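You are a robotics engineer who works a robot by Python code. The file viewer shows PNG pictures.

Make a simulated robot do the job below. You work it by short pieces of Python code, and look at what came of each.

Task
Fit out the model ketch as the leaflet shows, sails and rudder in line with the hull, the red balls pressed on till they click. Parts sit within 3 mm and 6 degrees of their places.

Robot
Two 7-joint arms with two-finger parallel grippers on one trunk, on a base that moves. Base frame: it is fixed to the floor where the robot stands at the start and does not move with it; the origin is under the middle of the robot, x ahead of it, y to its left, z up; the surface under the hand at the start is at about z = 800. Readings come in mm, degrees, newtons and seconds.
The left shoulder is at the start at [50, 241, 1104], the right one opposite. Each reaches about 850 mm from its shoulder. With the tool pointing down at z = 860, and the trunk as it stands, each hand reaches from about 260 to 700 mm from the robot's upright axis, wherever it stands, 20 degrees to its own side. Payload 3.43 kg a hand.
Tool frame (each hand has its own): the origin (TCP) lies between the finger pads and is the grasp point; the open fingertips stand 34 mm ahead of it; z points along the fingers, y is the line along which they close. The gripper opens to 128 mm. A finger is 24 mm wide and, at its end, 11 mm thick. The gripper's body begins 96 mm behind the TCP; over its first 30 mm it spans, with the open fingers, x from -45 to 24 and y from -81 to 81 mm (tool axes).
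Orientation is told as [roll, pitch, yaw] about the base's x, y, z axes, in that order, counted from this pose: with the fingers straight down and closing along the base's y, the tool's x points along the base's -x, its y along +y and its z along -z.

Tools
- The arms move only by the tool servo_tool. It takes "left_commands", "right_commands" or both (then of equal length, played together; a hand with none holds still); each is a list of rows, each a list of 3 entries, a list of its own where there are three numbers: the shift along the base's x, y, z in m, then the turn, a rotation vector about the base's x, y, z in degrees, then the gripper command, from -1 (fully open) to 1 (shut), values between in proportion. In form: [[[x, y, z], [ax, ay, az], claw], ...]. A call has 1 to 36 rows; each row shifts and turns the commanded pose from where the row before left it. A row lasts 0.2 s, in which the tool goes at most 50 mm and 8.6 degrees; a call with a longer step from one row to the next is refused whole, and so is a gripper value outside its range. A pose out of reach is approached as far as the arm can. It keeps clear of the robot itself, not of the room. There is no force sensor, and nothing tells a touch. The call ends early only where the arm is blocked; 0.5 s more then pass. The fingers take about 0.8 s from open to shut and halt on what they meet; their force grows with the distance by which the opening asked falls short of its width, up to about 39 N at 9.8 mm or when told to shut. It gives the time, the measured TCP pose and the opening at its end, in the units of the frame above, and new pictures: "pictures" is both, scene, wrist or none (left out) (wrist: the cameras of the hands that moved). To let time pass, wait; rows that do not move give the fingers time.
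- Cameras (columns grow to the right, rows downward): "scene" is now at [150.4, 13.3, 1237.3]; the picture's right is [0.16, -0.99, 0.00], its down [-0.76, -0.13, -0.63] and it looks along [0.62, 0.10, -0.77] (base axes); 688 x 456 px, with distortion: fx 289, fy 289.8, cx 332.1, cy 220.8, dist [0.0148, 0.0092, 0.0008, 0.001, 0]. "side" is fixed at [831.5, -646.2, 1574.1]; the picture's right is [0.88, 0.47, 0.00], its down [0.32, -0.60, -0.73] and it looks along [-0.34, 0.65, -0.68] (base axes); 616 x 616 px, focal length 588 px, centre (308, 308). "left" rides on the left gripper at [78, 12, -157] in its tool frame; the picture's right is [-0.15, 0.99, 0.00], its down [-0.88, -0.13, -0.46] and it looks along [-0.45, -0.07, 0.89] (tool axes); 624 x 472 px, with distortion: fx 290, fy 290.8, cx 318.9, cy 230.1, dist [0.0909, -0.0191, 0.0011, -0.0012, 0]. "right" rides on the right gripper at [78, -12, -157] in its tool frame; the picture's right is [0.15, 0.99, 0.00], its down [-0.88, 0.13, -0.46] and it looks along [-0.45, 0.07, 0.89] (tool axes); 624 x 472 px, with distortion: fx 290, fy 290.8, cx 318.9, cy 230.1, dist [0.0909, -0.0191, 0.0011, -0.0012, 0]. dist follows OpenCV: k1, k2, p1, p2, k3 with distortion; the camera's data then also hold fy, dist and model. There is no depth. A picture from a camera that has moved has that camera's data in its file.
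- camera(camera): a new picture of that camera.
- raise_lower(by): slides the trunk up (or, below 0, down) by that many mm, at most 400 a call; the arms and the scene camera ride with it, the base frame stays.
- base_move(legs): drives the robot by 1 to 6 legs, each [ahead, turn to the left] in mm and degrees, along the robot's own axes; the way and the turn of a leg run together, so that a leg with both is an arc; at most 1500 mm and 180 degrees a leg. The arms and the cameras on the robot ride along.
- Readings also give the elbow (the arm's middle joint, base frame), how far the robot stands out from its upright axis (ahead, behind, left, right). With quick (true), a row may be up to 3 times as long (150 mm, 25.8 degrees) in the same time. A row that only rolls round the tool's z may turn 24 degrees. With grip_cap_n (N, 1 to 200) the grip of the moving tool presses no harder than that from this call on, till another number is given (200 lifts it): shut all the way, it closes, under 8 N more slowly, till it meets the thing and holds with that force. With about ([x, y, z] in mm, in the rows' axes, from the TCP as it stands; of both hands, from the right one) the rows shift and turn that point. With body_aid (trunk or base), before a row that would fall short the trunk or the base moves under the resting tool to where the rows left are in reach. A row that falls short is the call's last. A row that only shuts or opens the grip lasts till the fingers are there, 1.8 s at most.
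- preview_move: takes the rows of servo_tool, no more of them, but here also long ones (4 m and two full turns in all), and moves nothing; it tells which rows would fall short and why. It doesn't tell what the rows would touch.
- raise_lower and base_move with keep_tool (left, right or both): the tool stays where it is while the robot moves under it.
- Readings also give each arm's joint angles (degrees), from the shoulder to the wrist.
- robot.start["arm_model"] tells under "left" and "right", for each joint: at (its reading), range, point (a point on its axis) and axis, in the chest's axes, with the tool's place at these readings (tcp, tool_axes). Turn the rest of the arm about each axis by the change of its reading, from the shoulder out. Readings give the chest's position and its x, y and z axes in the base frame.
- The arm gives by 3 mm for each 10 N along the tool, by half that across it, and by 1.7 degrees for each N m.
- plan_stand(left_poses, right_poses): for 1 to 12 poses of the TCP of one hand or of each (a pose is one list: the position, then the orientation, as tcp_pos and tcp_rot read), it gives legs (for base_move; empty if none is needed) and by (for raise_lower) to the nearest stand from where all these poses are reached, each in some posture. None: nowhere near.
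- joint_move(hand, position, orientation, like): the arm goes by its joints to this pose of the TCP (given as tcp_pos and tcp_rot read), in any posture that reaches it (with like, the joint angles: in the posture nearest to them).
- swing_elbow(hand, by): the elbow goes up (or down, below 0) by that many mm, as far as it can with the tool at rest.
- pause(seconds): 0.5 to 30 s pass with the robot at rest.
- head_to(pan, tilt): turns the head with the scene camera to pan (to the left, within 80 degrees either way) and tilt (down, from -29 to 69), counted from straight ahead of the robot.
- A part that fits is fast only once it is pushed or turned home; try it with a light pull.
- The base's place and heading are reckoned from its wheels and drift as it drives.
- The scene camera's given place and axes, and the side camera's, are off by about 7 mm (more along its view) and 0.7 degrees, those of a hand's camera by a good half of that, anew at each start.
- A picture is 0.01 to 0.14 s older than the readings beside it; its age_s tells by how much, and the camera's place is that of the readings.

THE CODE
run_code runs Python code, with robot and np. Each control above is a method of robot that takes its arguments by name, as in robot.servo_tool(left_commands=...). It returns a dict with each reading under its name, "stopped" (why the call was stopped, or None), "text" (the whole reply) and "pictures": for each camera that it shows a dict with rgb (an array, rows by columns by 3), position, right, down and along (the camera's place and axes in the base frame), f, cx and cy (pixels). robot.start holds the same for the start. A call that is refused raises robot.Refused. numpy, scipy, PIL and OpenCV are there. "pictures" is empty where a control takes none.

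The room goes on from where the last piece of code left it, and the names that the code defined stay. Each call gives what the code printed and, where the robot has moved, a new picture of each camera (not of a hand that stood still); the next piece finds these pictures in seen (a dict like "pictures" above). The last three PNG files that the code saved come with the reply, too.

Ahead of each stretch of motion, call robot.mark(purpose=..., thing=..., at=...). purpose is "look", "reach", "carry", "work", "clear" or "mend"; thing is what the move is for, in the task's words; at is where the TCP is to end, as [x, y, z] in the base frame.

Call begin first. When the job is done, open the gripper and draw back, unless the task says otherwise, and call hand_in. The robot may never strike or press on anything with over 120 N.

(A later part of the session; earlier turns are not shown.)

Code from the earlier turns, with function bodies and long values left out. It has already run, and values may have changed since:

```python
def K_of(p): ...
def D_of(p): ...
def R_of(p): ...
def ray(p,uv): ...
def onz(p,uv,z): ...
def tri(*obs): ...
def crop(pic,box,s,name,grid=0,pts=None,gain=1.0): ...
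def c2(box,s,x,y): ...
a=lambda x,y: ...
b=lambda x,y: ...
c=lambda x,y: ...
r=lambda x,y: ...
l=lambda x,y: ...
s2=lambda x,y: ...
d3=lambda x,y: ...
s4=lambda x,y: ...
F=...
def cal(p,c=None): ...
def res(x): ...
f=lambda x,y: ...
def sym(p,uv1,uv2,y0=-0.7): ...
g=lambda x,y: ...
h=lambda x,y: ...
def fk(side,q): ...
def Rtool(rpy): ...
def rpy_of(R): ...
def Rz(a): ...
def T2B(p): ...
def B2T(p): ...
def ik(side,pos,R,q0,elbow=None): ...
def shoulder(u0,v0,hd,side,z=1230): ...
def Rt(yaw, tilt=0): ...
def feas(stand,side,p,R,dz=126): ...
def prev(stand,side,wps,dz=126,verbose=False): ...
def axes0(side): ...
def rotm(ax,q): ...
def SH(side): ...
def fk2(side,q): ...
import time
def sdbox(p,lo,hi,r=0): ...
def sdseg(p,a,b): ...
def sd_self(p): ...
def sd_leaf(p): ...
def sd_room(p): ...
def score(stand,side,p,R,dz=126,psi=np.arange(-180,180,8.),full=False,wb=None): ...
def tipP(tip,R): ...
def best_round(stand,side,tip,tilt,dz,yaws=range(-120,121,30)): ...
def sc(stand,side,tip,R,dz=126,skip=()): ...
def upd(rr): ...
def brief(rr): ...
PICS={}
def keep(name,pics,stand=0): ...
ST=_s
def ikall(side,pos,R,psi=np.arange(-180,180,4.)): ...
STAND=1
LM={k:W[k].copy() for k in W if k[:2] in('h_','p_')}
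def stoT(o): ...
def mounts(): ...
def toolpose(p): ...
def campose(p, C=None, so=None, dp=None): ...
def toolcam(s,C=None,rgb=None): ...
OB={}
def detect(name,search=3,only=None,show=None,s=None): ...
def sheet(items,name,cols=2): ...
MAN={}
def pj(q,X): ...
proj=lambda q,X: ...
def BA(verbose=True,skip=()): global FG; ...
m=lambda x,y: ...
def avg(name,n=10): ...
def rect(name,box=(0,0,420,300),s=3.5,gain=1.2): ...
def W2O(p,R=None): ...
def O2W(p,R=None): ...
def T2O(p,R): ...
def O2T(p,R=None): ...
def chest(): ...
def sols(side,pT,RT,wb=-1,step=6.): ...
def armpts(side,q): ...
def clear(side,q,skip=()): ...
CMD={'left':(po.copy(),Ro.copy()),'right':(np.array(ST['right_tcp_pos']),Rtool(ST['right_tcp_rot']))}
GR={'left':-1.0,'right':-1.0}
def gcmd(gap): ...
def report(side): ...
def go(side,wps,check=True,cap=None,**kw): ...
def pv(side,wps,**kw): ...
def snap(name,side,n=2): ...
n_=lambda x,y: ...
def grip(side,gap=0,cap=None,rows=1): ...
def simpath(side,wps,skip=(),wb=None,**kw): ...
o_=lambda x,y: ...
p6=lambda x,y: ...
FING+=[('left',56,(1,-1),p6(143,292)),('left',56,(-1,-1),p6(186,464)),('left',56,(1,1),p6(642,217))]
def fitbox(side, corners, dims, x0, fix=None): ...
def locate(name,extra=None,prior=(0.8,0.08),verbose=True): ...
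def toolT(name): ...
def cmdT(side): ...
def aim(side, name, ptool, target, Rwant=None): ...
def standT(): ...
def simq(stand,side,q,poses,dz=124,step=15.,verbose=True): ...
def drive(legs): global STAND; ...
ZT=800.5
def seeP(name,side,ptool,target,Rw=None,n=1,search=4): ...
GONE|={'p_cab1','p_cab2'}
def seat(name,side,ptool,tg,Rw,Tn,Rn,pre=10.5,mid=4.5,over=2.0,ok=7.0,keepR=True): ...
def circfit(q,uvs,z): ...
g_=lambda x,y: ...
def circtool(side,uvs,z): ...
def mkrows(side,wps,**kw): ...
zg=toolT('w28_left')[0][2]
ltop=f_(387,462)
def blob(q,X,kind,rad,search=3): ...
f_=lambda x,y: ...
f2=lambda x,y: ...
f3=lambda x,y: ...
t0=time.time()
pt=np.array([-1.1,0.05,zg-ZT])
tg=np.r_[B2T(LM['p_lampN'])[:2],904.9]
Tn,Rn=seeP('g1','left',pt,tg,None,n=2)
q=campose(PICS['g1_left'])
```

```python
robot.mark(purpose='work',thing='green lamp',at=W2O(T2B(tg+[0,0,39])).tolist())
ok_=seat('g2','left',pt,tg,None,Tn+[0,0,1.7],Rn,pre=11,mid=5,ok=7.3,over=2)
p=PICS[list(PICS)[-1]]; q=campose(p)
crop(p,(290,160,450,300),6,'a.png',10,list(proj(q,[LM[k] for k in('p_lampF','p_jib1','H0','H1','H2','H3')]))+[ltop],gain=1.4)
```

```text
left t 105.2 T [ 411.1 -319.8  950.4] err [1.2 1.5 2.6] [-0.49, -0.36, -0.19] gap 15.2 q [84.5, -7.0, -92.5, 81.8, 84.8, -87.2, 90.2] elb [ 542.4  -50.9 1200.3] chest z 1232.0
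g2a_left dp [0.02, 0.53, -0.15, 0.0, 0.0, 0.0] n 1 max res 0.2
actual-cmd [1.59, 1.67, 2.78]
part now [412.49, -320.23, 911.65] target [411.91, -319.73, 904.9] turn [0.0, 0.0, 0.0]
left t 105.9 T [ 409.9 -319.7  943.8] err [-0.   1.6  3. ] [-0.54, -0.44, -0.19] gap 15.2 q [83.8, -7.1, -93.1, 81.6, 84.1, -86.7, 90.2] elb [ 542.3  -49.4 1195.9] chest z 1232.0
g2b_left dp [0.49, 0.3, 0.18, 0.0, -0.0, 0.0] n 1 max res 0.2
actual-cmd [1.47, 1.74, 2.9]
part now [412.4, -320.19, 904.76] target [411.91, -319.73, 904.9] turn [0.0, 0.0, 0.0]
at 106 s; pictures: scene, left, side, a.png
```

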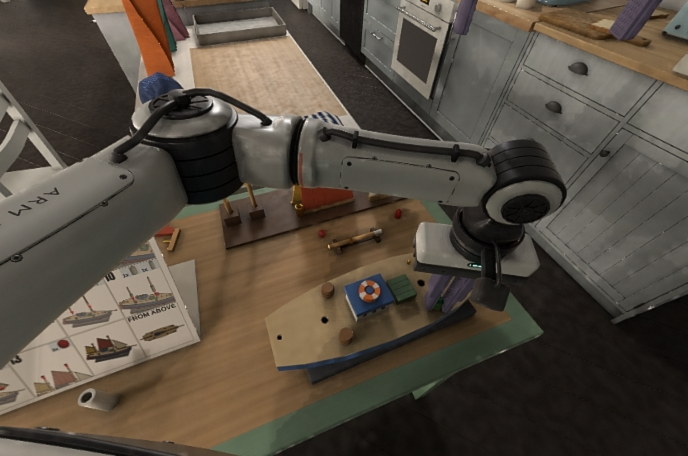

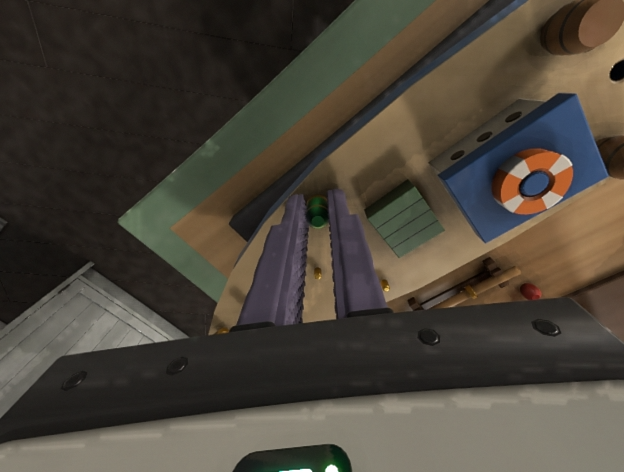

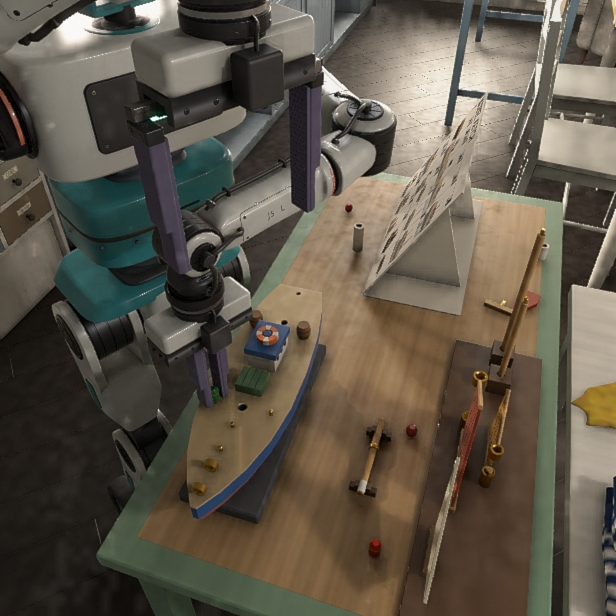

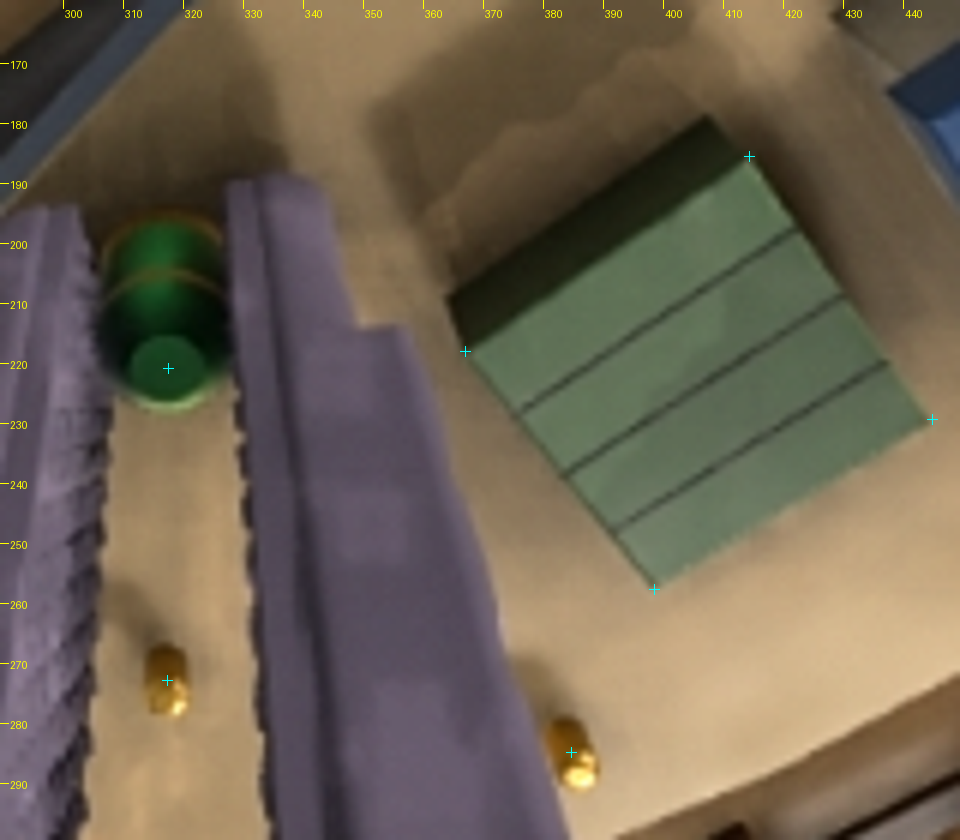

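```python
f1=lambda x,y:c2((60,10),5.5,x,y); qa=campose(PICS['h1_left']); qb=campose(PICS['h0_left'])
RU={}
for k,u1,u2 in [('tFT',(82,55),(148,912)),('tFB',(140,74),(186,905)),('tAT',(153,352),(202,1106)),('tAB',(205,367),(238,1098)),('pin0',(183,216),(212,988)),('pin1',(266,241),(263,971)),('bFT',(196,312),(227,1051)),('bFB',(514,396),(446,964)),('bAB',(520,527),(472,1065))]:
    X,e_=tri((qa,f1(*u1)),(qb,m(*u2))); RU[k]=B2T(X); print(k,B2T(X),e_,B2T(onz(qa,f1(*u1),810)))
print('bAM',B2T(onz(qa,f1(412,508),808)))
X,e_=tri((qa,f1(1007,533)),(qb,m(950,757)),(campose(PICS['s0_side']),b(1402,470))); print('sleeveS top',B2T(X),e_); SLS=B2T(X)
crop(PICS['h9_left'],(470,20,624,290),5,'a.png',10,gain=1.4)
crop(PICS['w25_left'],(490,150,624,310),7,'b.png',10,gain=1.4)
crop(PICS['h2_left'],(0,170,240,270),6,'c.png',10,gain=1.2)
```

```text
tFT [767.7 124.7 809.2] [0.3 0.3] [767.8 125.1 810. ]
tFB [772.2 134.9 809.3] [0.9 0.9] [771.2 135.7 810. ]
tAT [828.8 104.3 808.4] [0.4 0.4] [828.  105.6 810. ]
tAB [833.1 114.7 808.4] [1.2 1.2] [831.5 116.2 810. ]
pin0 [799.8 127.2 806.7] [0.4 0.4] [798.8 129.4 810. ]
pin1 [805.9 142.3 804.4] [0.8 0.8] [803.9 145.8 810. ]
bFT [819.4 119.9 808.4] [0.1 0.1] [819.1 120.9 810. ]
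bFB [841.  186.3 803.3] [0.5 0.5] [838.6 189.7 810. ]
bAB [872.4 176.  808. ] [0.2 0.2] [871.5 177.1 810. ]
bAM [866.8 149.6 808. ]
sleeveS top [869.5 315.7 831.1] [1.1 0.3 1.1]
at 106 s; pictures: a.png, b.png, c.png
```

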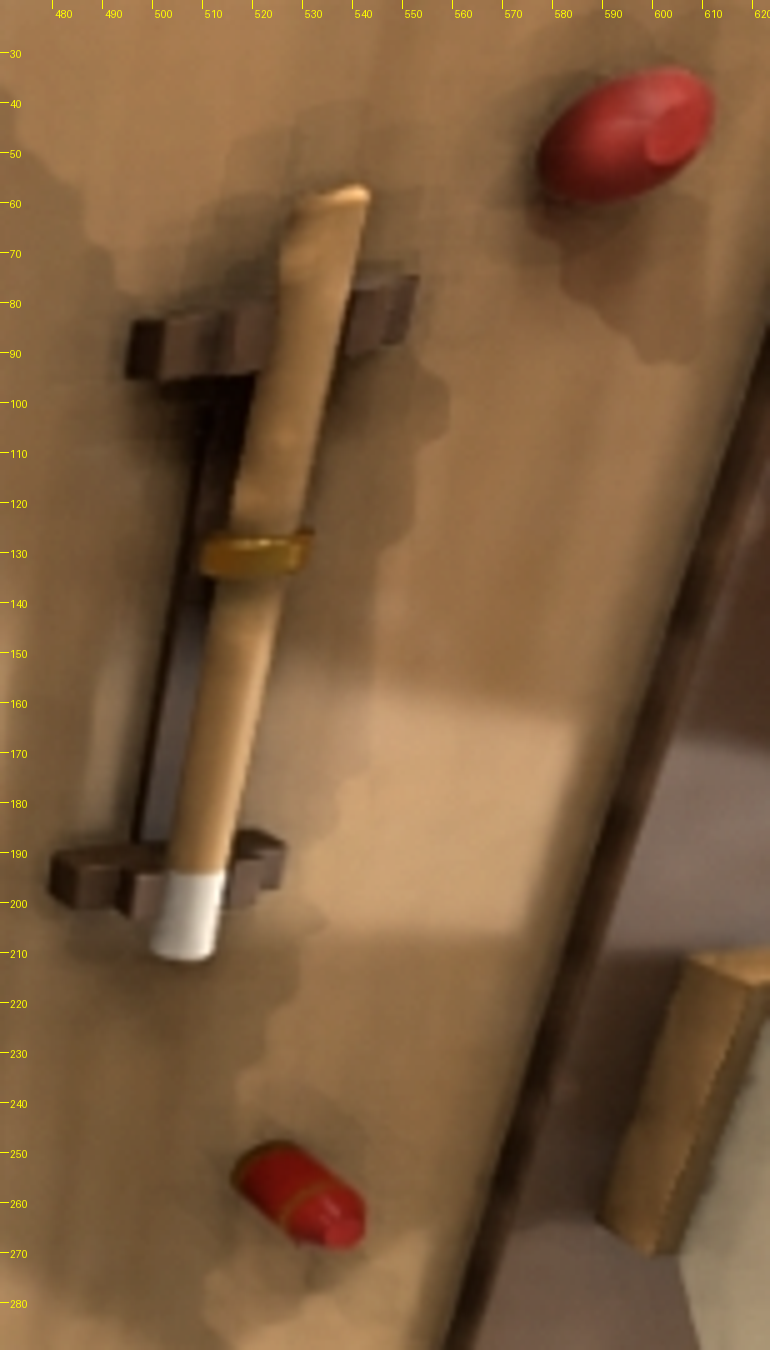

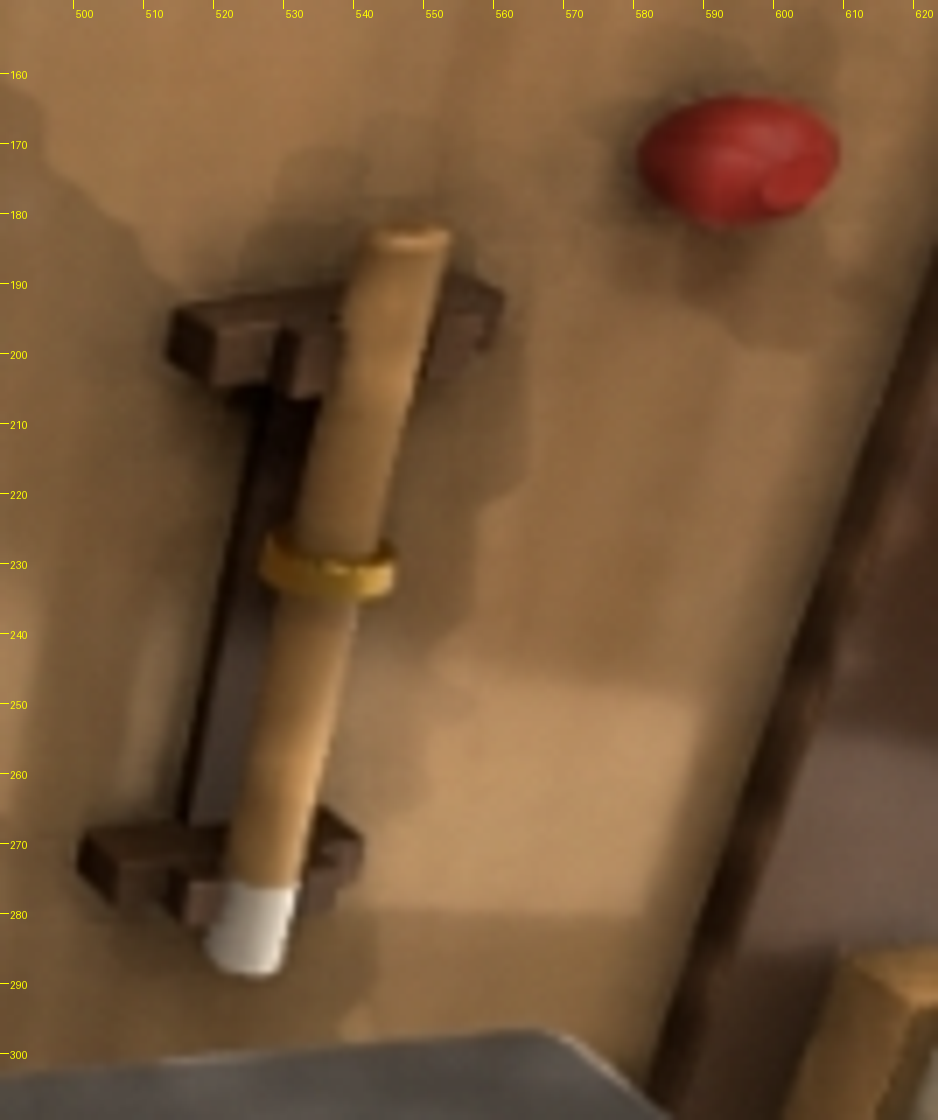

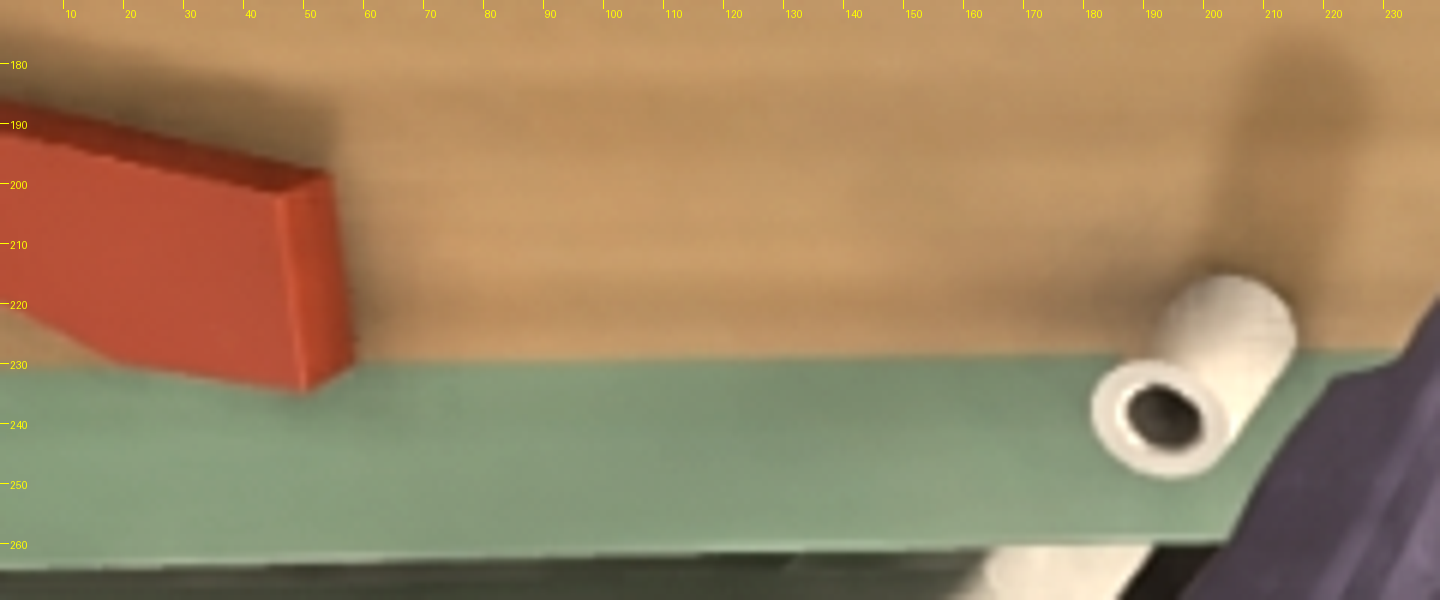

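```python
GONE.add('p_lampN')
f9=lambda x,y:c2((470,20),5,x,y); q9=campose(PICS['h9_left'])
rl=B2T(onz(q9,f9(341,1232),824.3)); X,e_=tri(*[(campose(PICS['s0_'+p_['cam']]),uv) for p_,uv in F['redlamp']]); print(rl,B2T(X),e_)
RL=np.array([(rl[0]+B2T(X)[0])/2,(rl[1]+B2T(X)[1])/2,ZT])
ra=(RU['tAT']+RU['tAB']-RU['tFT']-RU['tFB']); ra[2]=0; ra/=np.linalg.norm(ra); rd=np.array([-ra[1],ra[0],0]); rh=np.degrees(np.arctan2(ra[1],ra[0])); print(rh)
o_r=RU['tFB']
for k in RU: print(k,round((RU[k]-o_r)@ra,1),round((RU[k]-o_r)@rd,1))
gp=o_r+ra*65.5+rd*57; print(gp)
def go2(wl,wr,kl={},kr={},delay=(0,0),dry=False):
    a,ea,ga=mkrows('left',wl,**kl); b_,eb,gb=mkrows('right',wr,**kr); Z=lambda g:[[0.,0.,0.],[0.,0.,0.],float(g)]
    a=[Z(GR['left'])]*delay[0]+a; b_=[Z(GR['right'])]*delay[1]+b_; N=max(len(a),len(b_)); a+=[Z(ga)]*(N-len(a)); b_+=[Z(gb)]*(N-len(b_))
    t=robot.preview_move(left_commands=a[:36],right_commands=b_[:36])['text']
    if dry or 'short' in t: print(N,'NOT MOVED' if not dry else '',t); return False
    for i in range(0,N,36):
        rr=upd(robot.servo_tool(left_commands=a[i:i+36],right_commands=b_[i:i+36]))
        if rr['stopped']:
            print('STOPPED',rr['text'])
            for s in CMD: CMD[s]=(np.array(ST[s+'_tcp_pos']),Rtool(ST[s+'_tcp_rot']))
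            return False
    CMD['left'],CMD['right']=ea,eb; GR['left'],GR['right']=ga,gb; report('left'); report('right'); return True
Tc,Rc_=cmdT('left'); hL=rh-90
wl=[(Tc+[0,0,60],Rc_),((560,-200,1040),Rt(-55)),((690,-35,1055),Rt(-85)),((806,90,1045),Rt(hL)),((gp[0],gp[1],960),Rt(hL)),((gp[0],gp[1],890),Rt(hL))]
Rr1=Rt(-15,15); wr=[((620,-405,1050),Rr1),(tipP(RL+[0,0,7],Rr1)-Rr1[:,2]*50,Rr1)]
go2(wl,wr,dict(v=45,gap=50,gspan=(0.2,1)),dict(v=40,gap=36),delay=(0,8),dry=True)
simpath('left',wl,v=45); simpath('right',wr,v=40)
```

```text
[ 677.9 -418.1  824.3] [ 676.6 -416.6  811.9] [0.9 1.1 0.8]
-18.37995367671394
tFT -1.0 -11.1
tFB 0.0 0.0
tAT 63.4 -11.1
tAB 64.2 0.0
pin0 28.6 1.5
pin1 29.6 17.7
bFT 49.6 0.7
bFB 49.1 70.5
bAB 82.1 70.6
[852.3 168.3 809.3]
21  every row is in reach
[ 409.9 -321.3  963.3] [ 85.1  -7.2 -90.8  81.4  85.7 -89.2  90. ] hull 152
[ 449.8 -289.  1011.2] [ 89.3   1.4 -86.5  88.2  89.5 -93.5  81.3] leaf 172
[ 518.3 -233.7 1029.1] [ 90.8  15.4 -85.   95.1  91.4 -95.2  62.8] leaf 144
[ 581.8 -172.4 1042.5] [ 92.2  28.9 -84.4  99.1  93.  -96.3  41.5] leaf 142
[ 637.2 -102.  1048.9] [ 93.3  42.2 -84.7 101.5  93.9 -96.9  17.8] mastL 124
[ 693.3  -32.  1054.2] [ 94.9  53.1 -86.1  98.7  94.1 -97.3  -8.6] mastL 75
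[ 754.    34.  1049.5] [ 95.4  59.6 -87.9  89.8  92.7 -96.8 -36.5] mastL 66
[ 810.5   98.3 1034.9] [ 93.6  62.2 -88.1  77.   90.5 -95.3 -62.5] leaf 87
[844.3 154.8 974.4] [ 87.4  63.7 -90.2  66.6  89.9 -87.2 -74.4] leaf 79
[852.3 168.3 907.1] [ 80.6  61.7 -92.9  60.7  91.6 -78.1 -78.5] leaf 66
[852.3 168.3 890. ] [ 78.9  60.9 -93.5  59.4  92.1 -75.9 -79. ] leaf 56
[852.3 168.3 890. ] [ 78.9  60.9 -93.5  59.4  92.1 -75.9 -79. ] leaf 56
[ 520.4 -389.4 1277.2] [ 121.6   16.8  -89.6   60.4  -68.1  111.7 -133.2] main 428
[ 553.5 -394.6 1201.8] [ 114.4   19.4  -91.3   69.   -74.5  100.  -135.2] jib 352
[ 586.6 -399.8 1126.3] [ 106.9   20.2  -93.5   73.   -82.1   88.9 -138.2] jib 276
[ 618.6 -404.8 1050.4] [  99.1   19.4  -96.1   72.9  -90.    77.7 -142. ] jib 201
[ 637.9 -408.3  970.3] [  91.    15.8  -98.5   66.2  -94.6   70.5 -143.9] jib 129
[ 652.8 -411.1  903.9] [  84.2   11.1 -100.3   56.7  -96.7   64.5 -147.5] jib 83
[ 656.2 -411.7  888.6] [  82.6    9.7 -100.7   53.7  -96.8   63.  -148.7] jib 76
[ 656.2 -411.7  888.6] [  82.6    9.7 -100.7   53.7  -96.8   63.  -148.7] jib 76
at 106 s; pictures: scene, side
```

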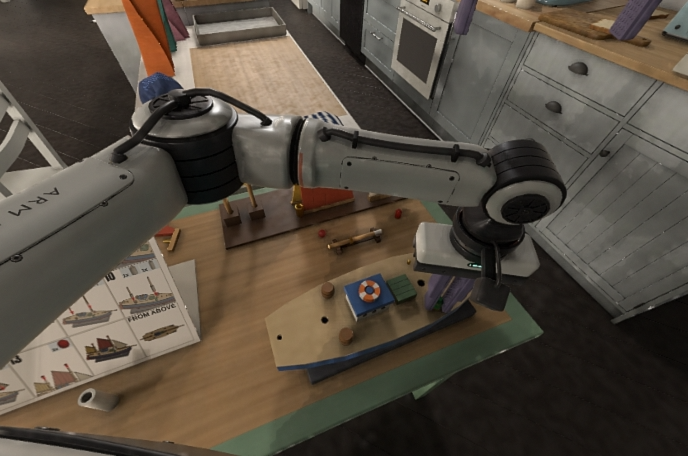

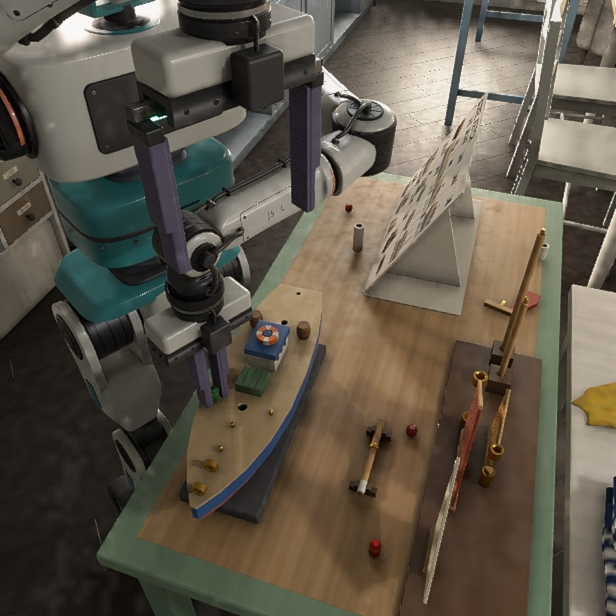

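```python
robot.mark(purpose='clear',thing='green lamp',at=W2O(T2B(Tc+[0,0,50])).tolist())
grip('left',30)
wl=[(Tc+[0,0,60],Rc_),((470,-215,1020),Rt(-50)),((690,-35,1055),Rt(-85)),((806,90,1045),Rt(hL)),((gp[0],gp[1],960),Rt(hL)),((gp[0],gp[1],890),Rt(hL))]
robot.mark(purpose='reach',thing='red lamp (right hand) and rudder (left hand)',at=W2O(T2B(tipP(RL+[0,0,7],Rr1))).tolist())
go2(wl,wr,dict(v=45,gap=50,gspan=(0.2,1)),dict(v=40,gap=36),delay=(0,7))
snap('r0','right',2); snap('r0','left',2)
crop(PICS['r0_right'],(260,140,380,250),8,'a.png',10,gain=1.4); crop(PICS['r0_left'],(200,140,400,300),7,'b.png',10,gain=1.2)
```

```text
left t 106.7 T [ 410.  -319.4  942.9] err [0.1 1.9 2.1] [-0.46, -0.49, -0.2] gap 30.4 q [83.7, -7.1, -93.2, 81.8, 84.0, -86.6, 90.4] elb [ 542.7  -49.  1197.5] chest z 1232.0
left t 111.9 T [852.1 170.3 893. ] err [-0.2  1.9  3. ] [-0.25, 0.19, -0.13] gap 50.2 q [75.6, 60.9, -87.1, 58.8, 89.3, -78.2, -79.8] elb [ 584.8  297.8 1191.6] chest z 1231.8
right t 111.9 T [ 656.8 -411.6  889.1] err [0.6 0.1 0.5] [0.16, -0.15, -0.15] gap 35.4 q [85.7, 9.2, -107.4, 53.9, -90.7, 59.7, -148.3] elb [ 311.9 -442.4 1202.5] chest z 1231.8
at 112 s; pictures: scene, right, left, side, a.png, b.png
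```

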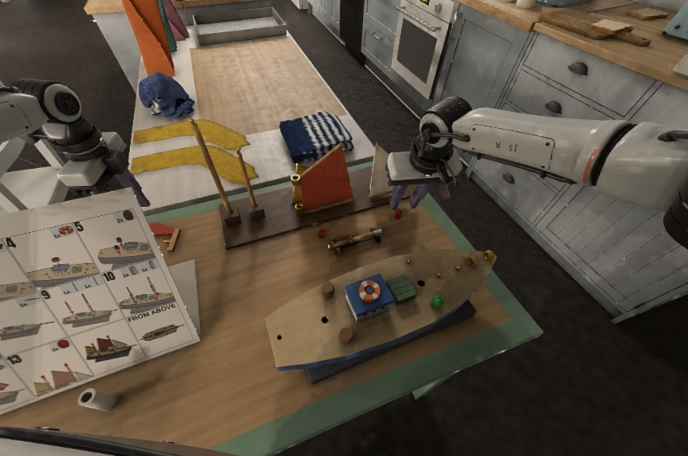

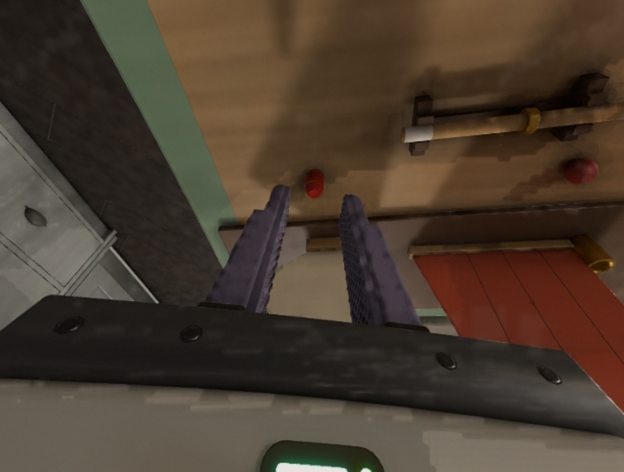

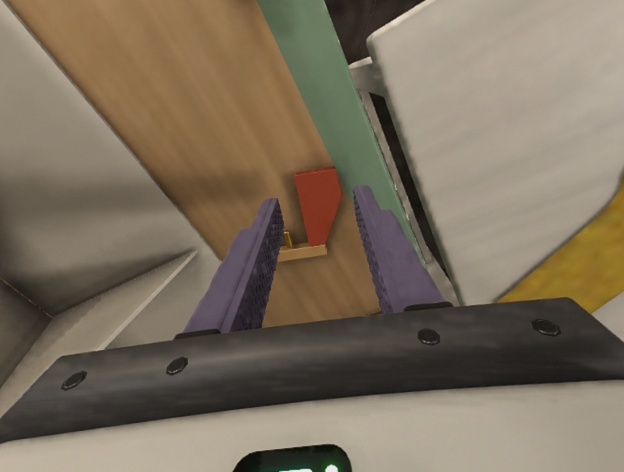

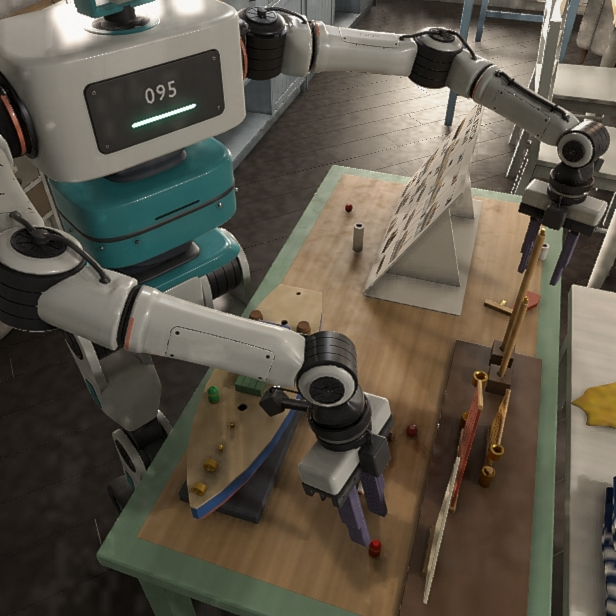

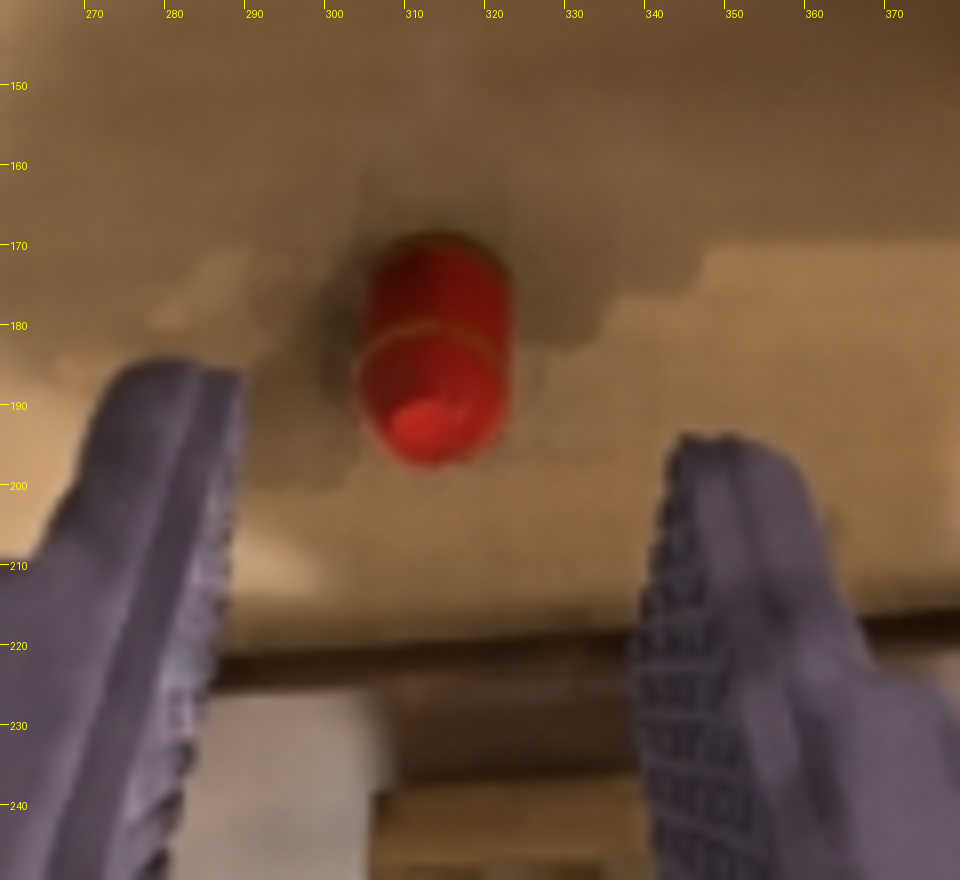

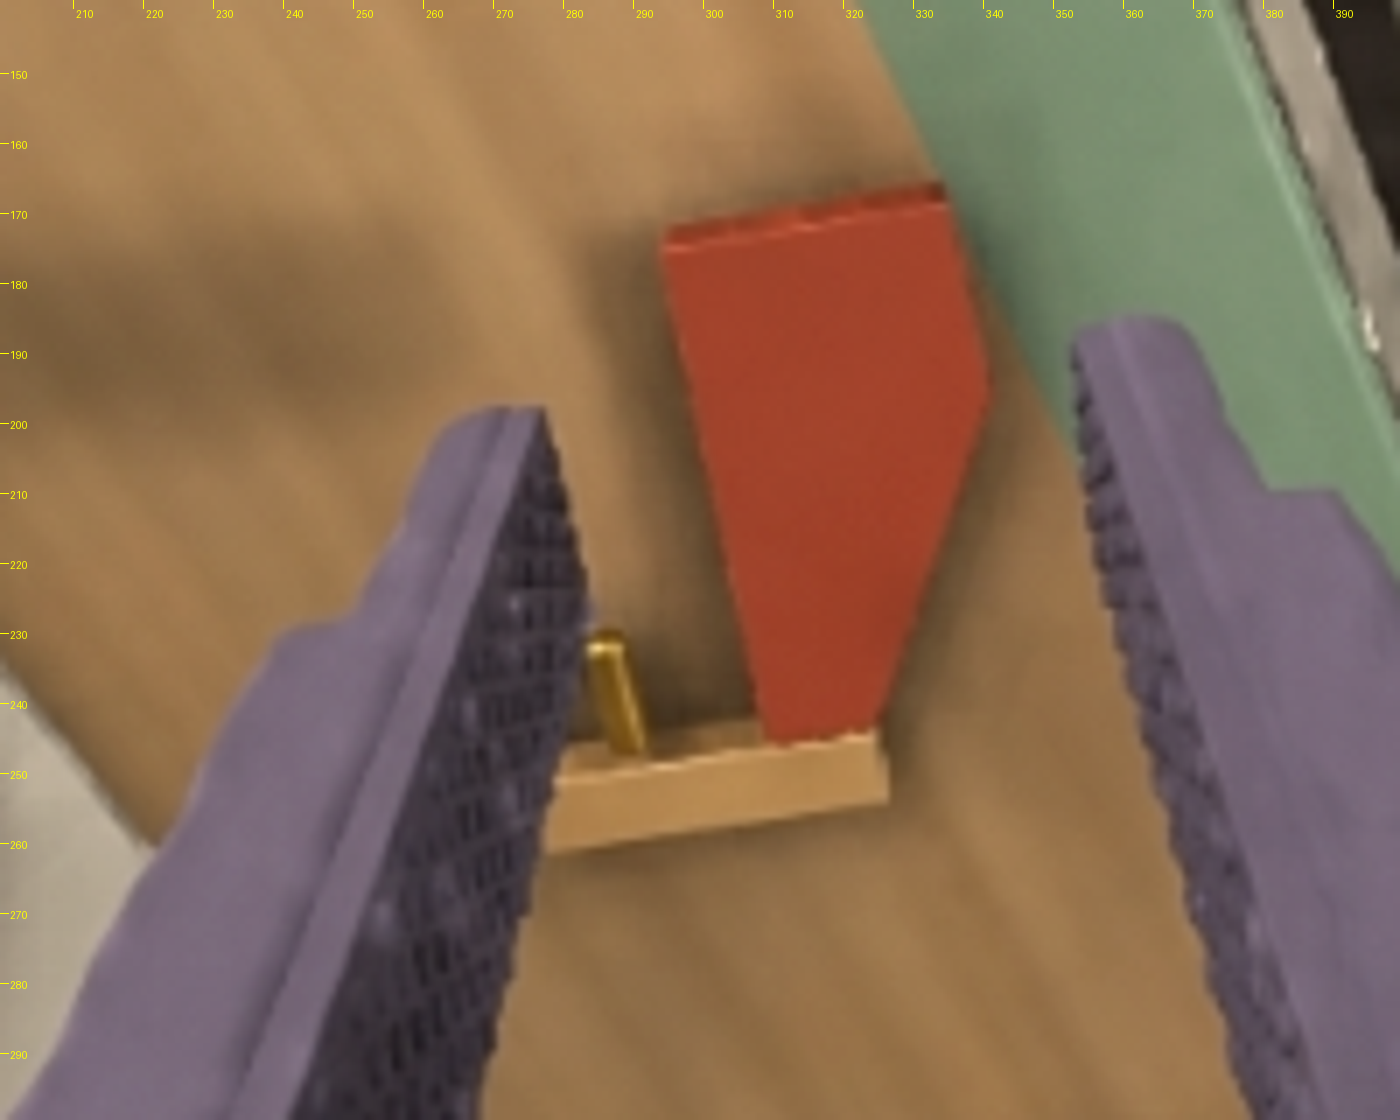

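```python
f_=lambda x,y:c2((260,140),8,x,y); q=campose(PICS['r0_right'])
FING+=[('right',35.4,(1,-1),f_(246,372)),('right',35.4,(1,1),f_(677,433))]
a1=B2T(onz(q,f_(427,424),824.3)); a2=B2T(onz(q,f_(440,233),ZT+0.5)); print(a1,a2+8.6*np.array([np.cos(np.radians(-15)),np.sin(np.radians(-15)),0]))
Tn,Rn=aim('right','r0_right',np.array([0,0,34.]),[a1[0]+1.5,a1[1]-0.4,ZT+7],Rr1)
go('right',[(Tn,Rn)],v=25)
grip('right',0,cap=15)
snap('r1','right',2); T1,R1=toolT('r1_right')
tg=np.r_[B2T(LM['p_lampF'])[:2],904.9]; pt=R1.T@(np.array([a1[0],a1[1],ZT])-T1); pt[1]=0; print(pt)
robot.mark(purpose='carry',thing='red lamp',at=W2O(T2B(tg-Rr1@pt)).tolist())
go('right',[(Tn+[-10,3,70],Rn),((600,-380,990),Rr1),(tg-Rr1@pt+[15,-8,75],Rr1),(tg-Rr1@pt+[0,0,36],Rr1)],v=42)
snap('r2','right',2); print(detect('r2_right',search=4)); locate('r2_right'); q=campose(PICS['r2_right'])
sheet([crop(PICS['r1_right'],(275,150,365,250),8,None,10,gain=1.6),crop(PICS['r2_right'],(275,150,365,250),8,None,10,proj(q,[LM['p_lampF']]),gain=1.6)],'a.png')
```

```text
[ 676.7 -418.1  824.3] [ 677.1 -419.   801. ]
part now [665.55, -413.35, 856.67] target [678.2, -418.54, 807.5] turn [-0.04, 0.09, 0.12]
right t 113.3 T [ 669.1 -415.   839.5] err [0.2 1.9 0. ] [0.25, -0.05, -0.18] gap 35.4 q [78.8, 3.0, -106.8, 39.7, -89.9, 56.5, -156.0] elb [ 326.6 -412.7 1165.5] chest z 1231.8
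right t 115.1 T [ 669.3 -414.6  839.5] err [0.4 2.3 0. ] [0.25, -0.05, -0.18] gap 15.1 q [78.8, 3.0, -106.8, 39.6, -89.9, 56.5, -156.0] elb [ 324.4 -413.3 1166. ] chest z 1231.8
[ 1.4  0.  39.6]
right t 117.6 T [ 489.9 -315.   980.4] err [0.8 2.  0.9] [0.21, 0.05, -0.06] gap 15.1 q [103.6, 28.2, -109.9, 113.2, -98.5, 67.5, -109.1] elb [ 232.8 -510.3 1292.1] chest z 1232.0
{'h_miz': [-1.1, -0.8], 'h_main': [-2.2, -0.6], 'p_lampF': [-1.5, -0.3], 'p_jib1': [-2.0, -0.4], 'p_jib2': [-2.3, -0.6]}
r2_right dp [0.49, 1.31, -0.48, -0.0, -0.01, -0.02] n 5 max res 1.1
at 118 s; pictures: scene, right, side, a.png
```

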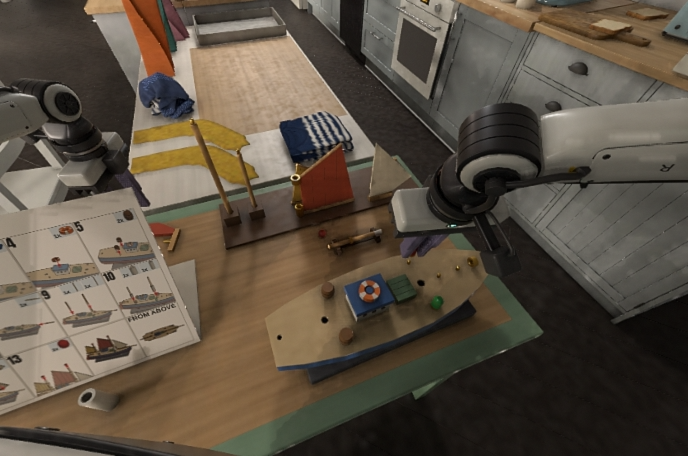

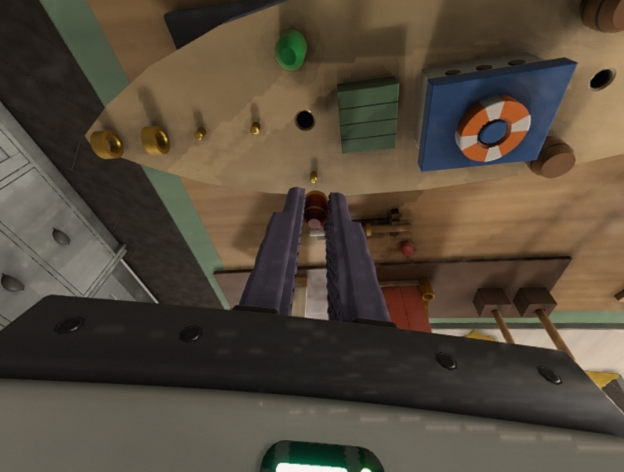

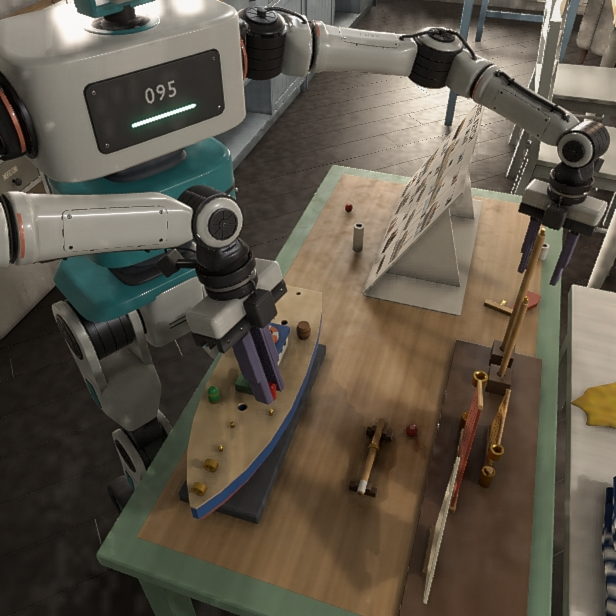

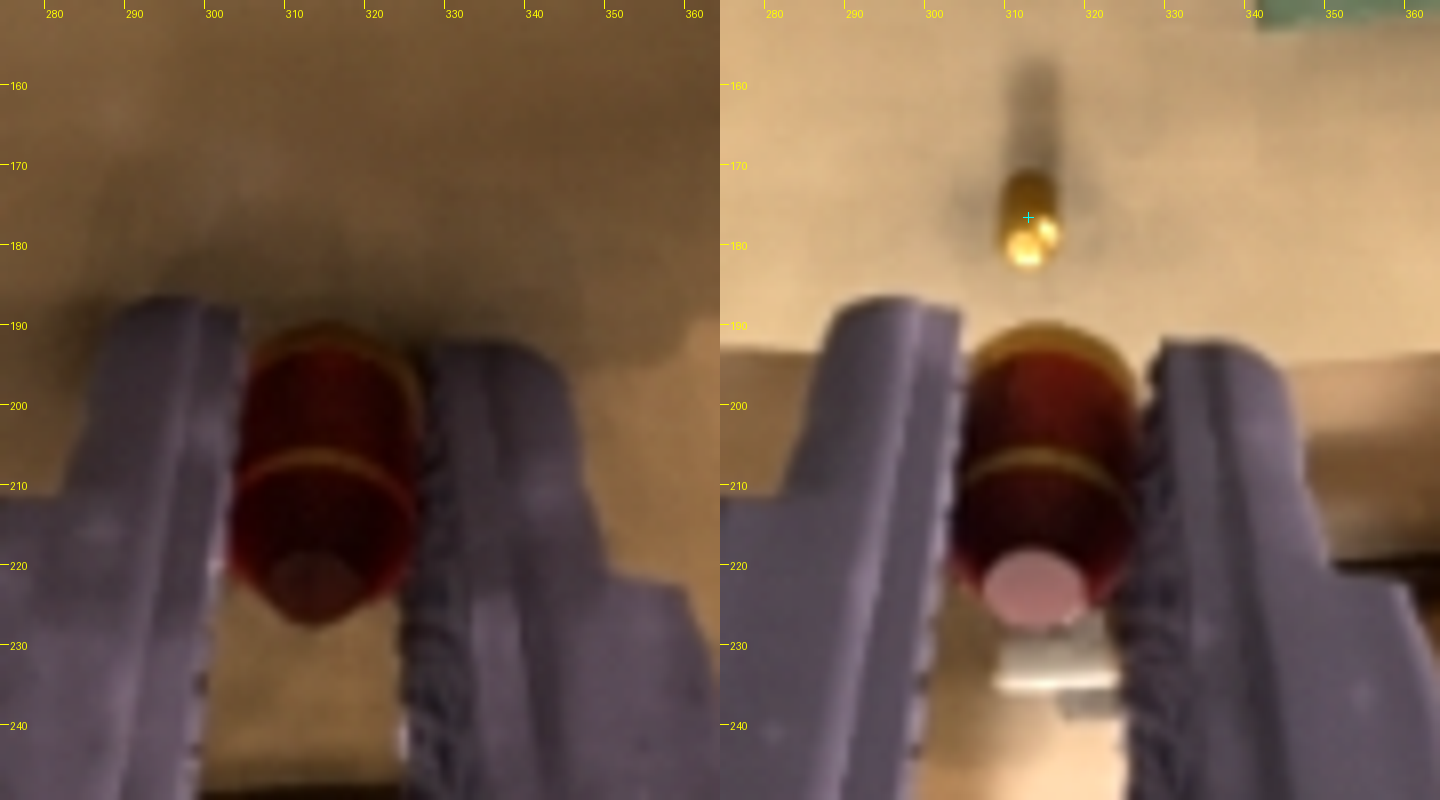

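```python
f_=lambda x,y:c2((275,150),8,x,y)
FING+=[('right',15.1,(1,-1),f_(243,311)),('right',15.1,(1,1),f_(441,339))]
BA()
T1,R1=toolT('r1_right'); up=R1.T@[0,0,1.]; q=toolcam('right')
def onplane(q,uv,n,p0):
    o,d=ray(q,uv); return o+d*((p0-o)@n)/(d@n)
base0=R1.T@(np.array([T1[0],T1[1],ZT])-T1)
ltop=f_(315,587); A=onplane(q,ltop,up,base0+up*23.8)-up*23.8
fr=np.array([78,-12,-157.])-A; fr-=up*(fr@up); fr/=np.linalg.norm(fr)
B=onplane(q,f_(326,322),up,base0)-fr*8.3; print(A,B)
pt=(A+B)/2; pt[1]=0.05; tg=np.r_[B2T(LM['p_lampF'])[:2],904.9]
print('actual-cmd',toolT('r2_right')[0]-cmdT('right')[0])
Tn,Rn=aim('right','r2_right',pt,tg,R1)
go('right',[(Tn+[0,0,13],Rn)],v=8)
GONE.add('p_lampF')
Tn,Rn=seeP('r3','right',pt,tg,None,n=2); print(OB['r3_right'].keys())
```

```text
rms 0.42 max 3.3 FG [11.59, 0.86, 33.84]
scene [-1.6, -2.63, 2.09, -0.34, 0.55, 0.39] [0.89, 1.31, 0.75, 0.14, 0.09, 0.06]
side [-3.7, -0.41, 1.93, -0.18, 0.02, -0.05] [1.8, 1.78, 1.48, 0.1, 0.1, 0.11]
left [0.77, -1.6, 2.6, 0.17, 0.05, -0.34] [0.18, 0.3, 0.5, 0.06, 0.04, 0.04]
right [3.39, -0.47, 3.25, 0.18, 0.13, -0.13] [0.26, 0.33, 0.54, 0.06, 0.06, 0.05]
stands {1: [0.93, 1.01, 0.03], 2: [-0.18, 2.01, 0.12], 3: [1.08, 2.03, 0.26]} deck z 904.69 +- 0.56
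[ 1.1  0.1 39.7] [ 2.4 -0.5 39.4]
actual-cmd [ 0.5  2.6 -0.1]
part now [498.14, -316.19, 940.79] target [497.63, -319.4, 904.9] turn [0.02, -0.01, 0.05]
right t 118.6 T [ 488.7 -318.   957.1] err [-0.2  2.   0.5] [0.19, 0.06, -0.1] gap 15.1 q [101.1, 28.3, -111.6, 112.6, -101.8, 65.8, -108.6] elb [ 237.1 -514.3 1278.7] chest z 1232.0
r3_right dp [0.7, 0.31, 0.05, 0.03, -0.01, -0.06] n 3 max res 3.1
actual-cmd [0.59, 1.86, -0.06]
part now [497.73, -320.17, 917.94] target [497.63, -319.4, 904.9] turn [0.0, 0.0, 0.0]
dict_keys(['h_main', 'p_jib1', 'p_jib2'])
at 119 s; pictures: scene, right, side
```

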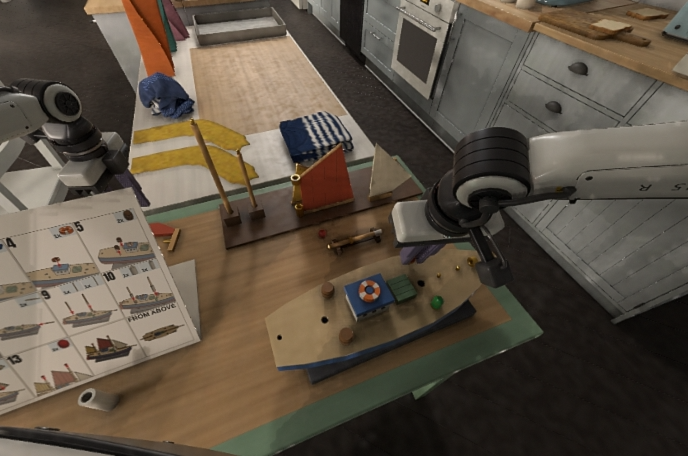

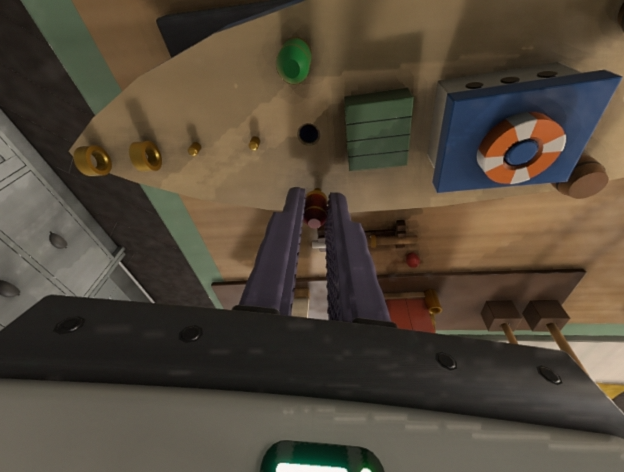

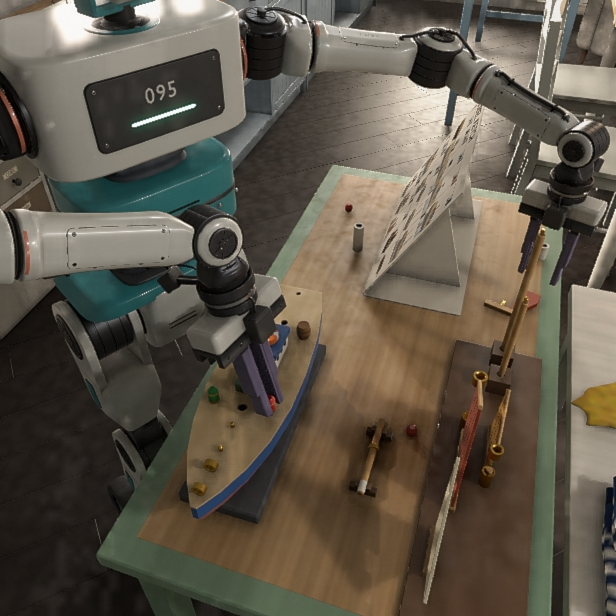

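```python
q=campose(PICS['r3_right'])
print({k:np.round(c-proj(q,LM[k])[0],2).tolist() for k,(c,s) in OB['r3_right'].items()})
crop(PICS['r3_right'],(180,80,430,240),6,'a.png',10,list(proj(q,[LM[k] for k in('p_lampF','p_jib1','p_jib2','h_main','H0','H1','H2','H3')]))+[ltop],gain=1.7)
```

```text
{'h_main': [0.02, -0.77], 'p_jib1': [-0.13, 0.2], 'p_jib2': [0.06, 0.69]}
at 119 s; pictures: a.png
```

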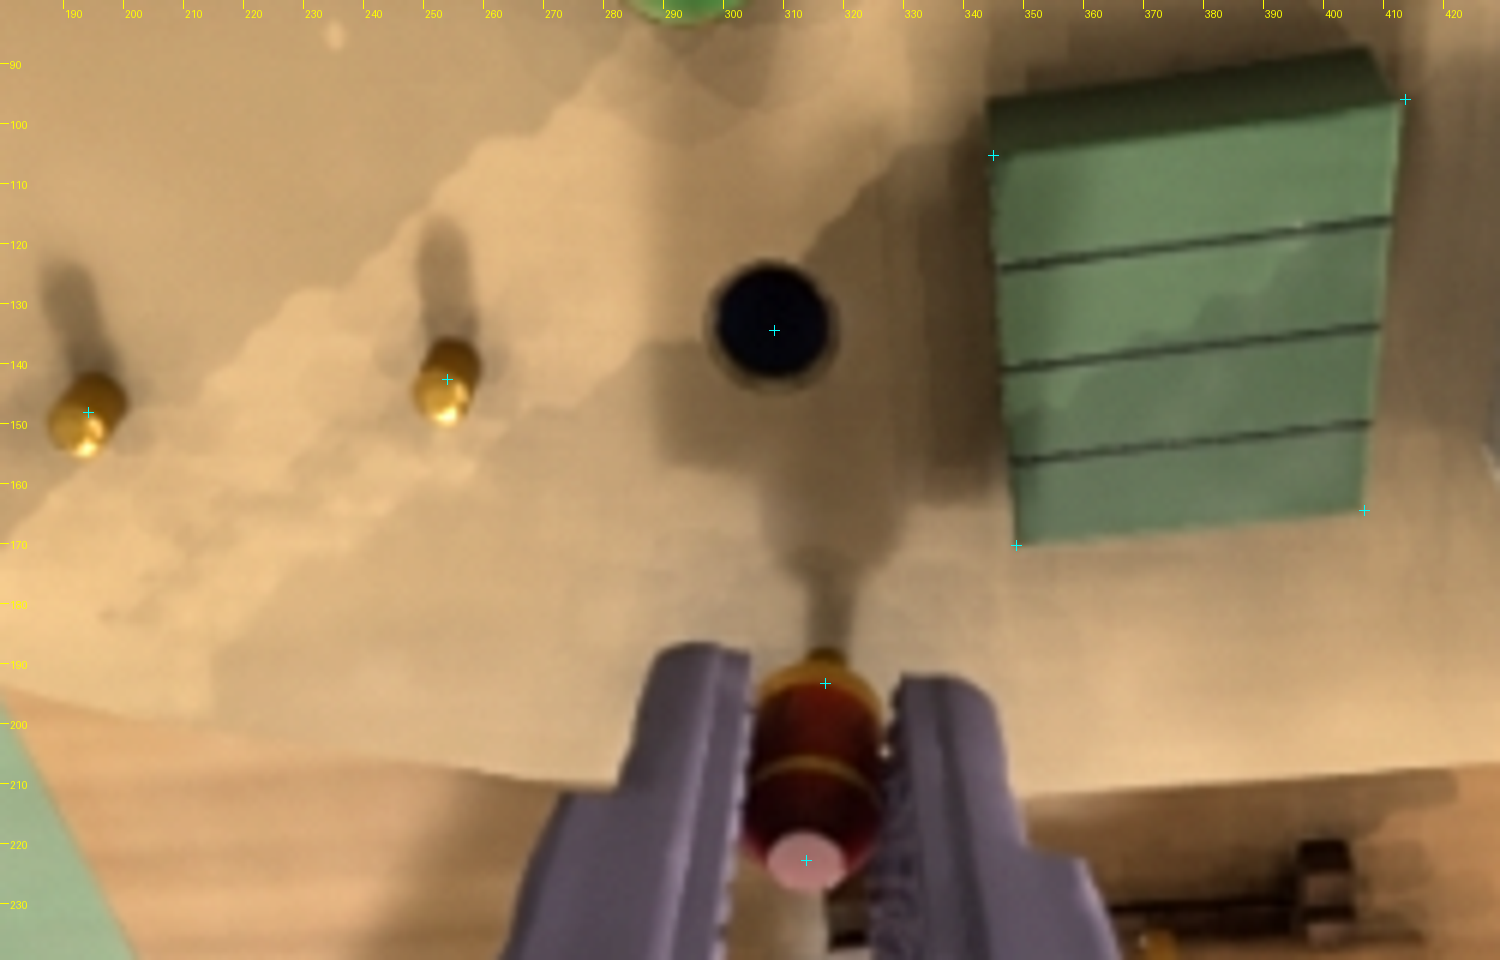

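```python
for n,o in OB.items():
    for k in o:
        if k[0]=='h': o[k]=(o[k][0],0.6)
_det=detect
def detect(name,search=3,only=None):
    out=_det(name,search,only)
    for k in OB[name]:
        if k[0]=='h': OB[name][k]=(OB[name][k][0],0.6)
    return out
LM['h_main']=T2B([454.75,-319.45,904.7]); locate('r3_right')
pt=np.array([2.3,0.0,39.4]); Tn,Rn=aim('right','r3_right',pt,tg,None)
robot.mark(purpose='work',thing='red lamp',at=W2O(T2B(Tn)).tolist())
ok_=seat('r4','right',pt,tg,None,Tn,Rn,pre=11,mid=5,ok=7.3,over=2)
crop(PICS[list(PICS)[-1]],(275,150,365,250),6,'a.png',10,[ltop],gain=1.7)
```

```text
r3_right dp [0.39, 0.4, 0.06, 0.01, -0.0, -0.02] n 3 max res 1.0
part now [496.87, -319.93, 917.93] target [497.63, -319.4, 904.9] turn [0.0, 0.0, 0.0]
right t 119.7 T [ 489.  -316.7  948.9] err [-0.6  2.7  0.3] [0.17, -0.04, -0.1] gap 15.1 q [100.2, 27.9, -112.0, 112.3, -102.8, 65.2, -108.1] elb [ 239.7 -510.7 1274.9] chest z 1232.0
r4a_right dp [0.67, -0.14, 0.31, 0.0, -0.0, -0.01] n 3 max res 0.8
actual-cmd [0.02, 2.39, 0.51]
part now [497.39, -318.94, 910.46] target [497.63, -319.4, 904.9] turn [0.0, 0.0, 0.0]
right t 120.4 T [ 489.6 -316.8  943.7] err [-0.   2.6  2.1] [0.14, -0.13, -0.1] gap 15.1 q [99.7, 27.7, -112.4, 112.1, -103.7, 64.9, -107.7] elb [ 238.  -510.1 1270.3] chest z 1232.1
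r4b_right dp [-0.07, -0.44, 0.44, -0.01, 0.0, -0.0] n 3 max res 0.7
actual-cmd [0.49, 2.36, 2.47]
part now [497.93, -319.07, 905.44] target [497.63, -319.4, 904.9] turn [0.0, 0.0, 0.0]
at 120 s; pictures: scene, right, side, a.png
```

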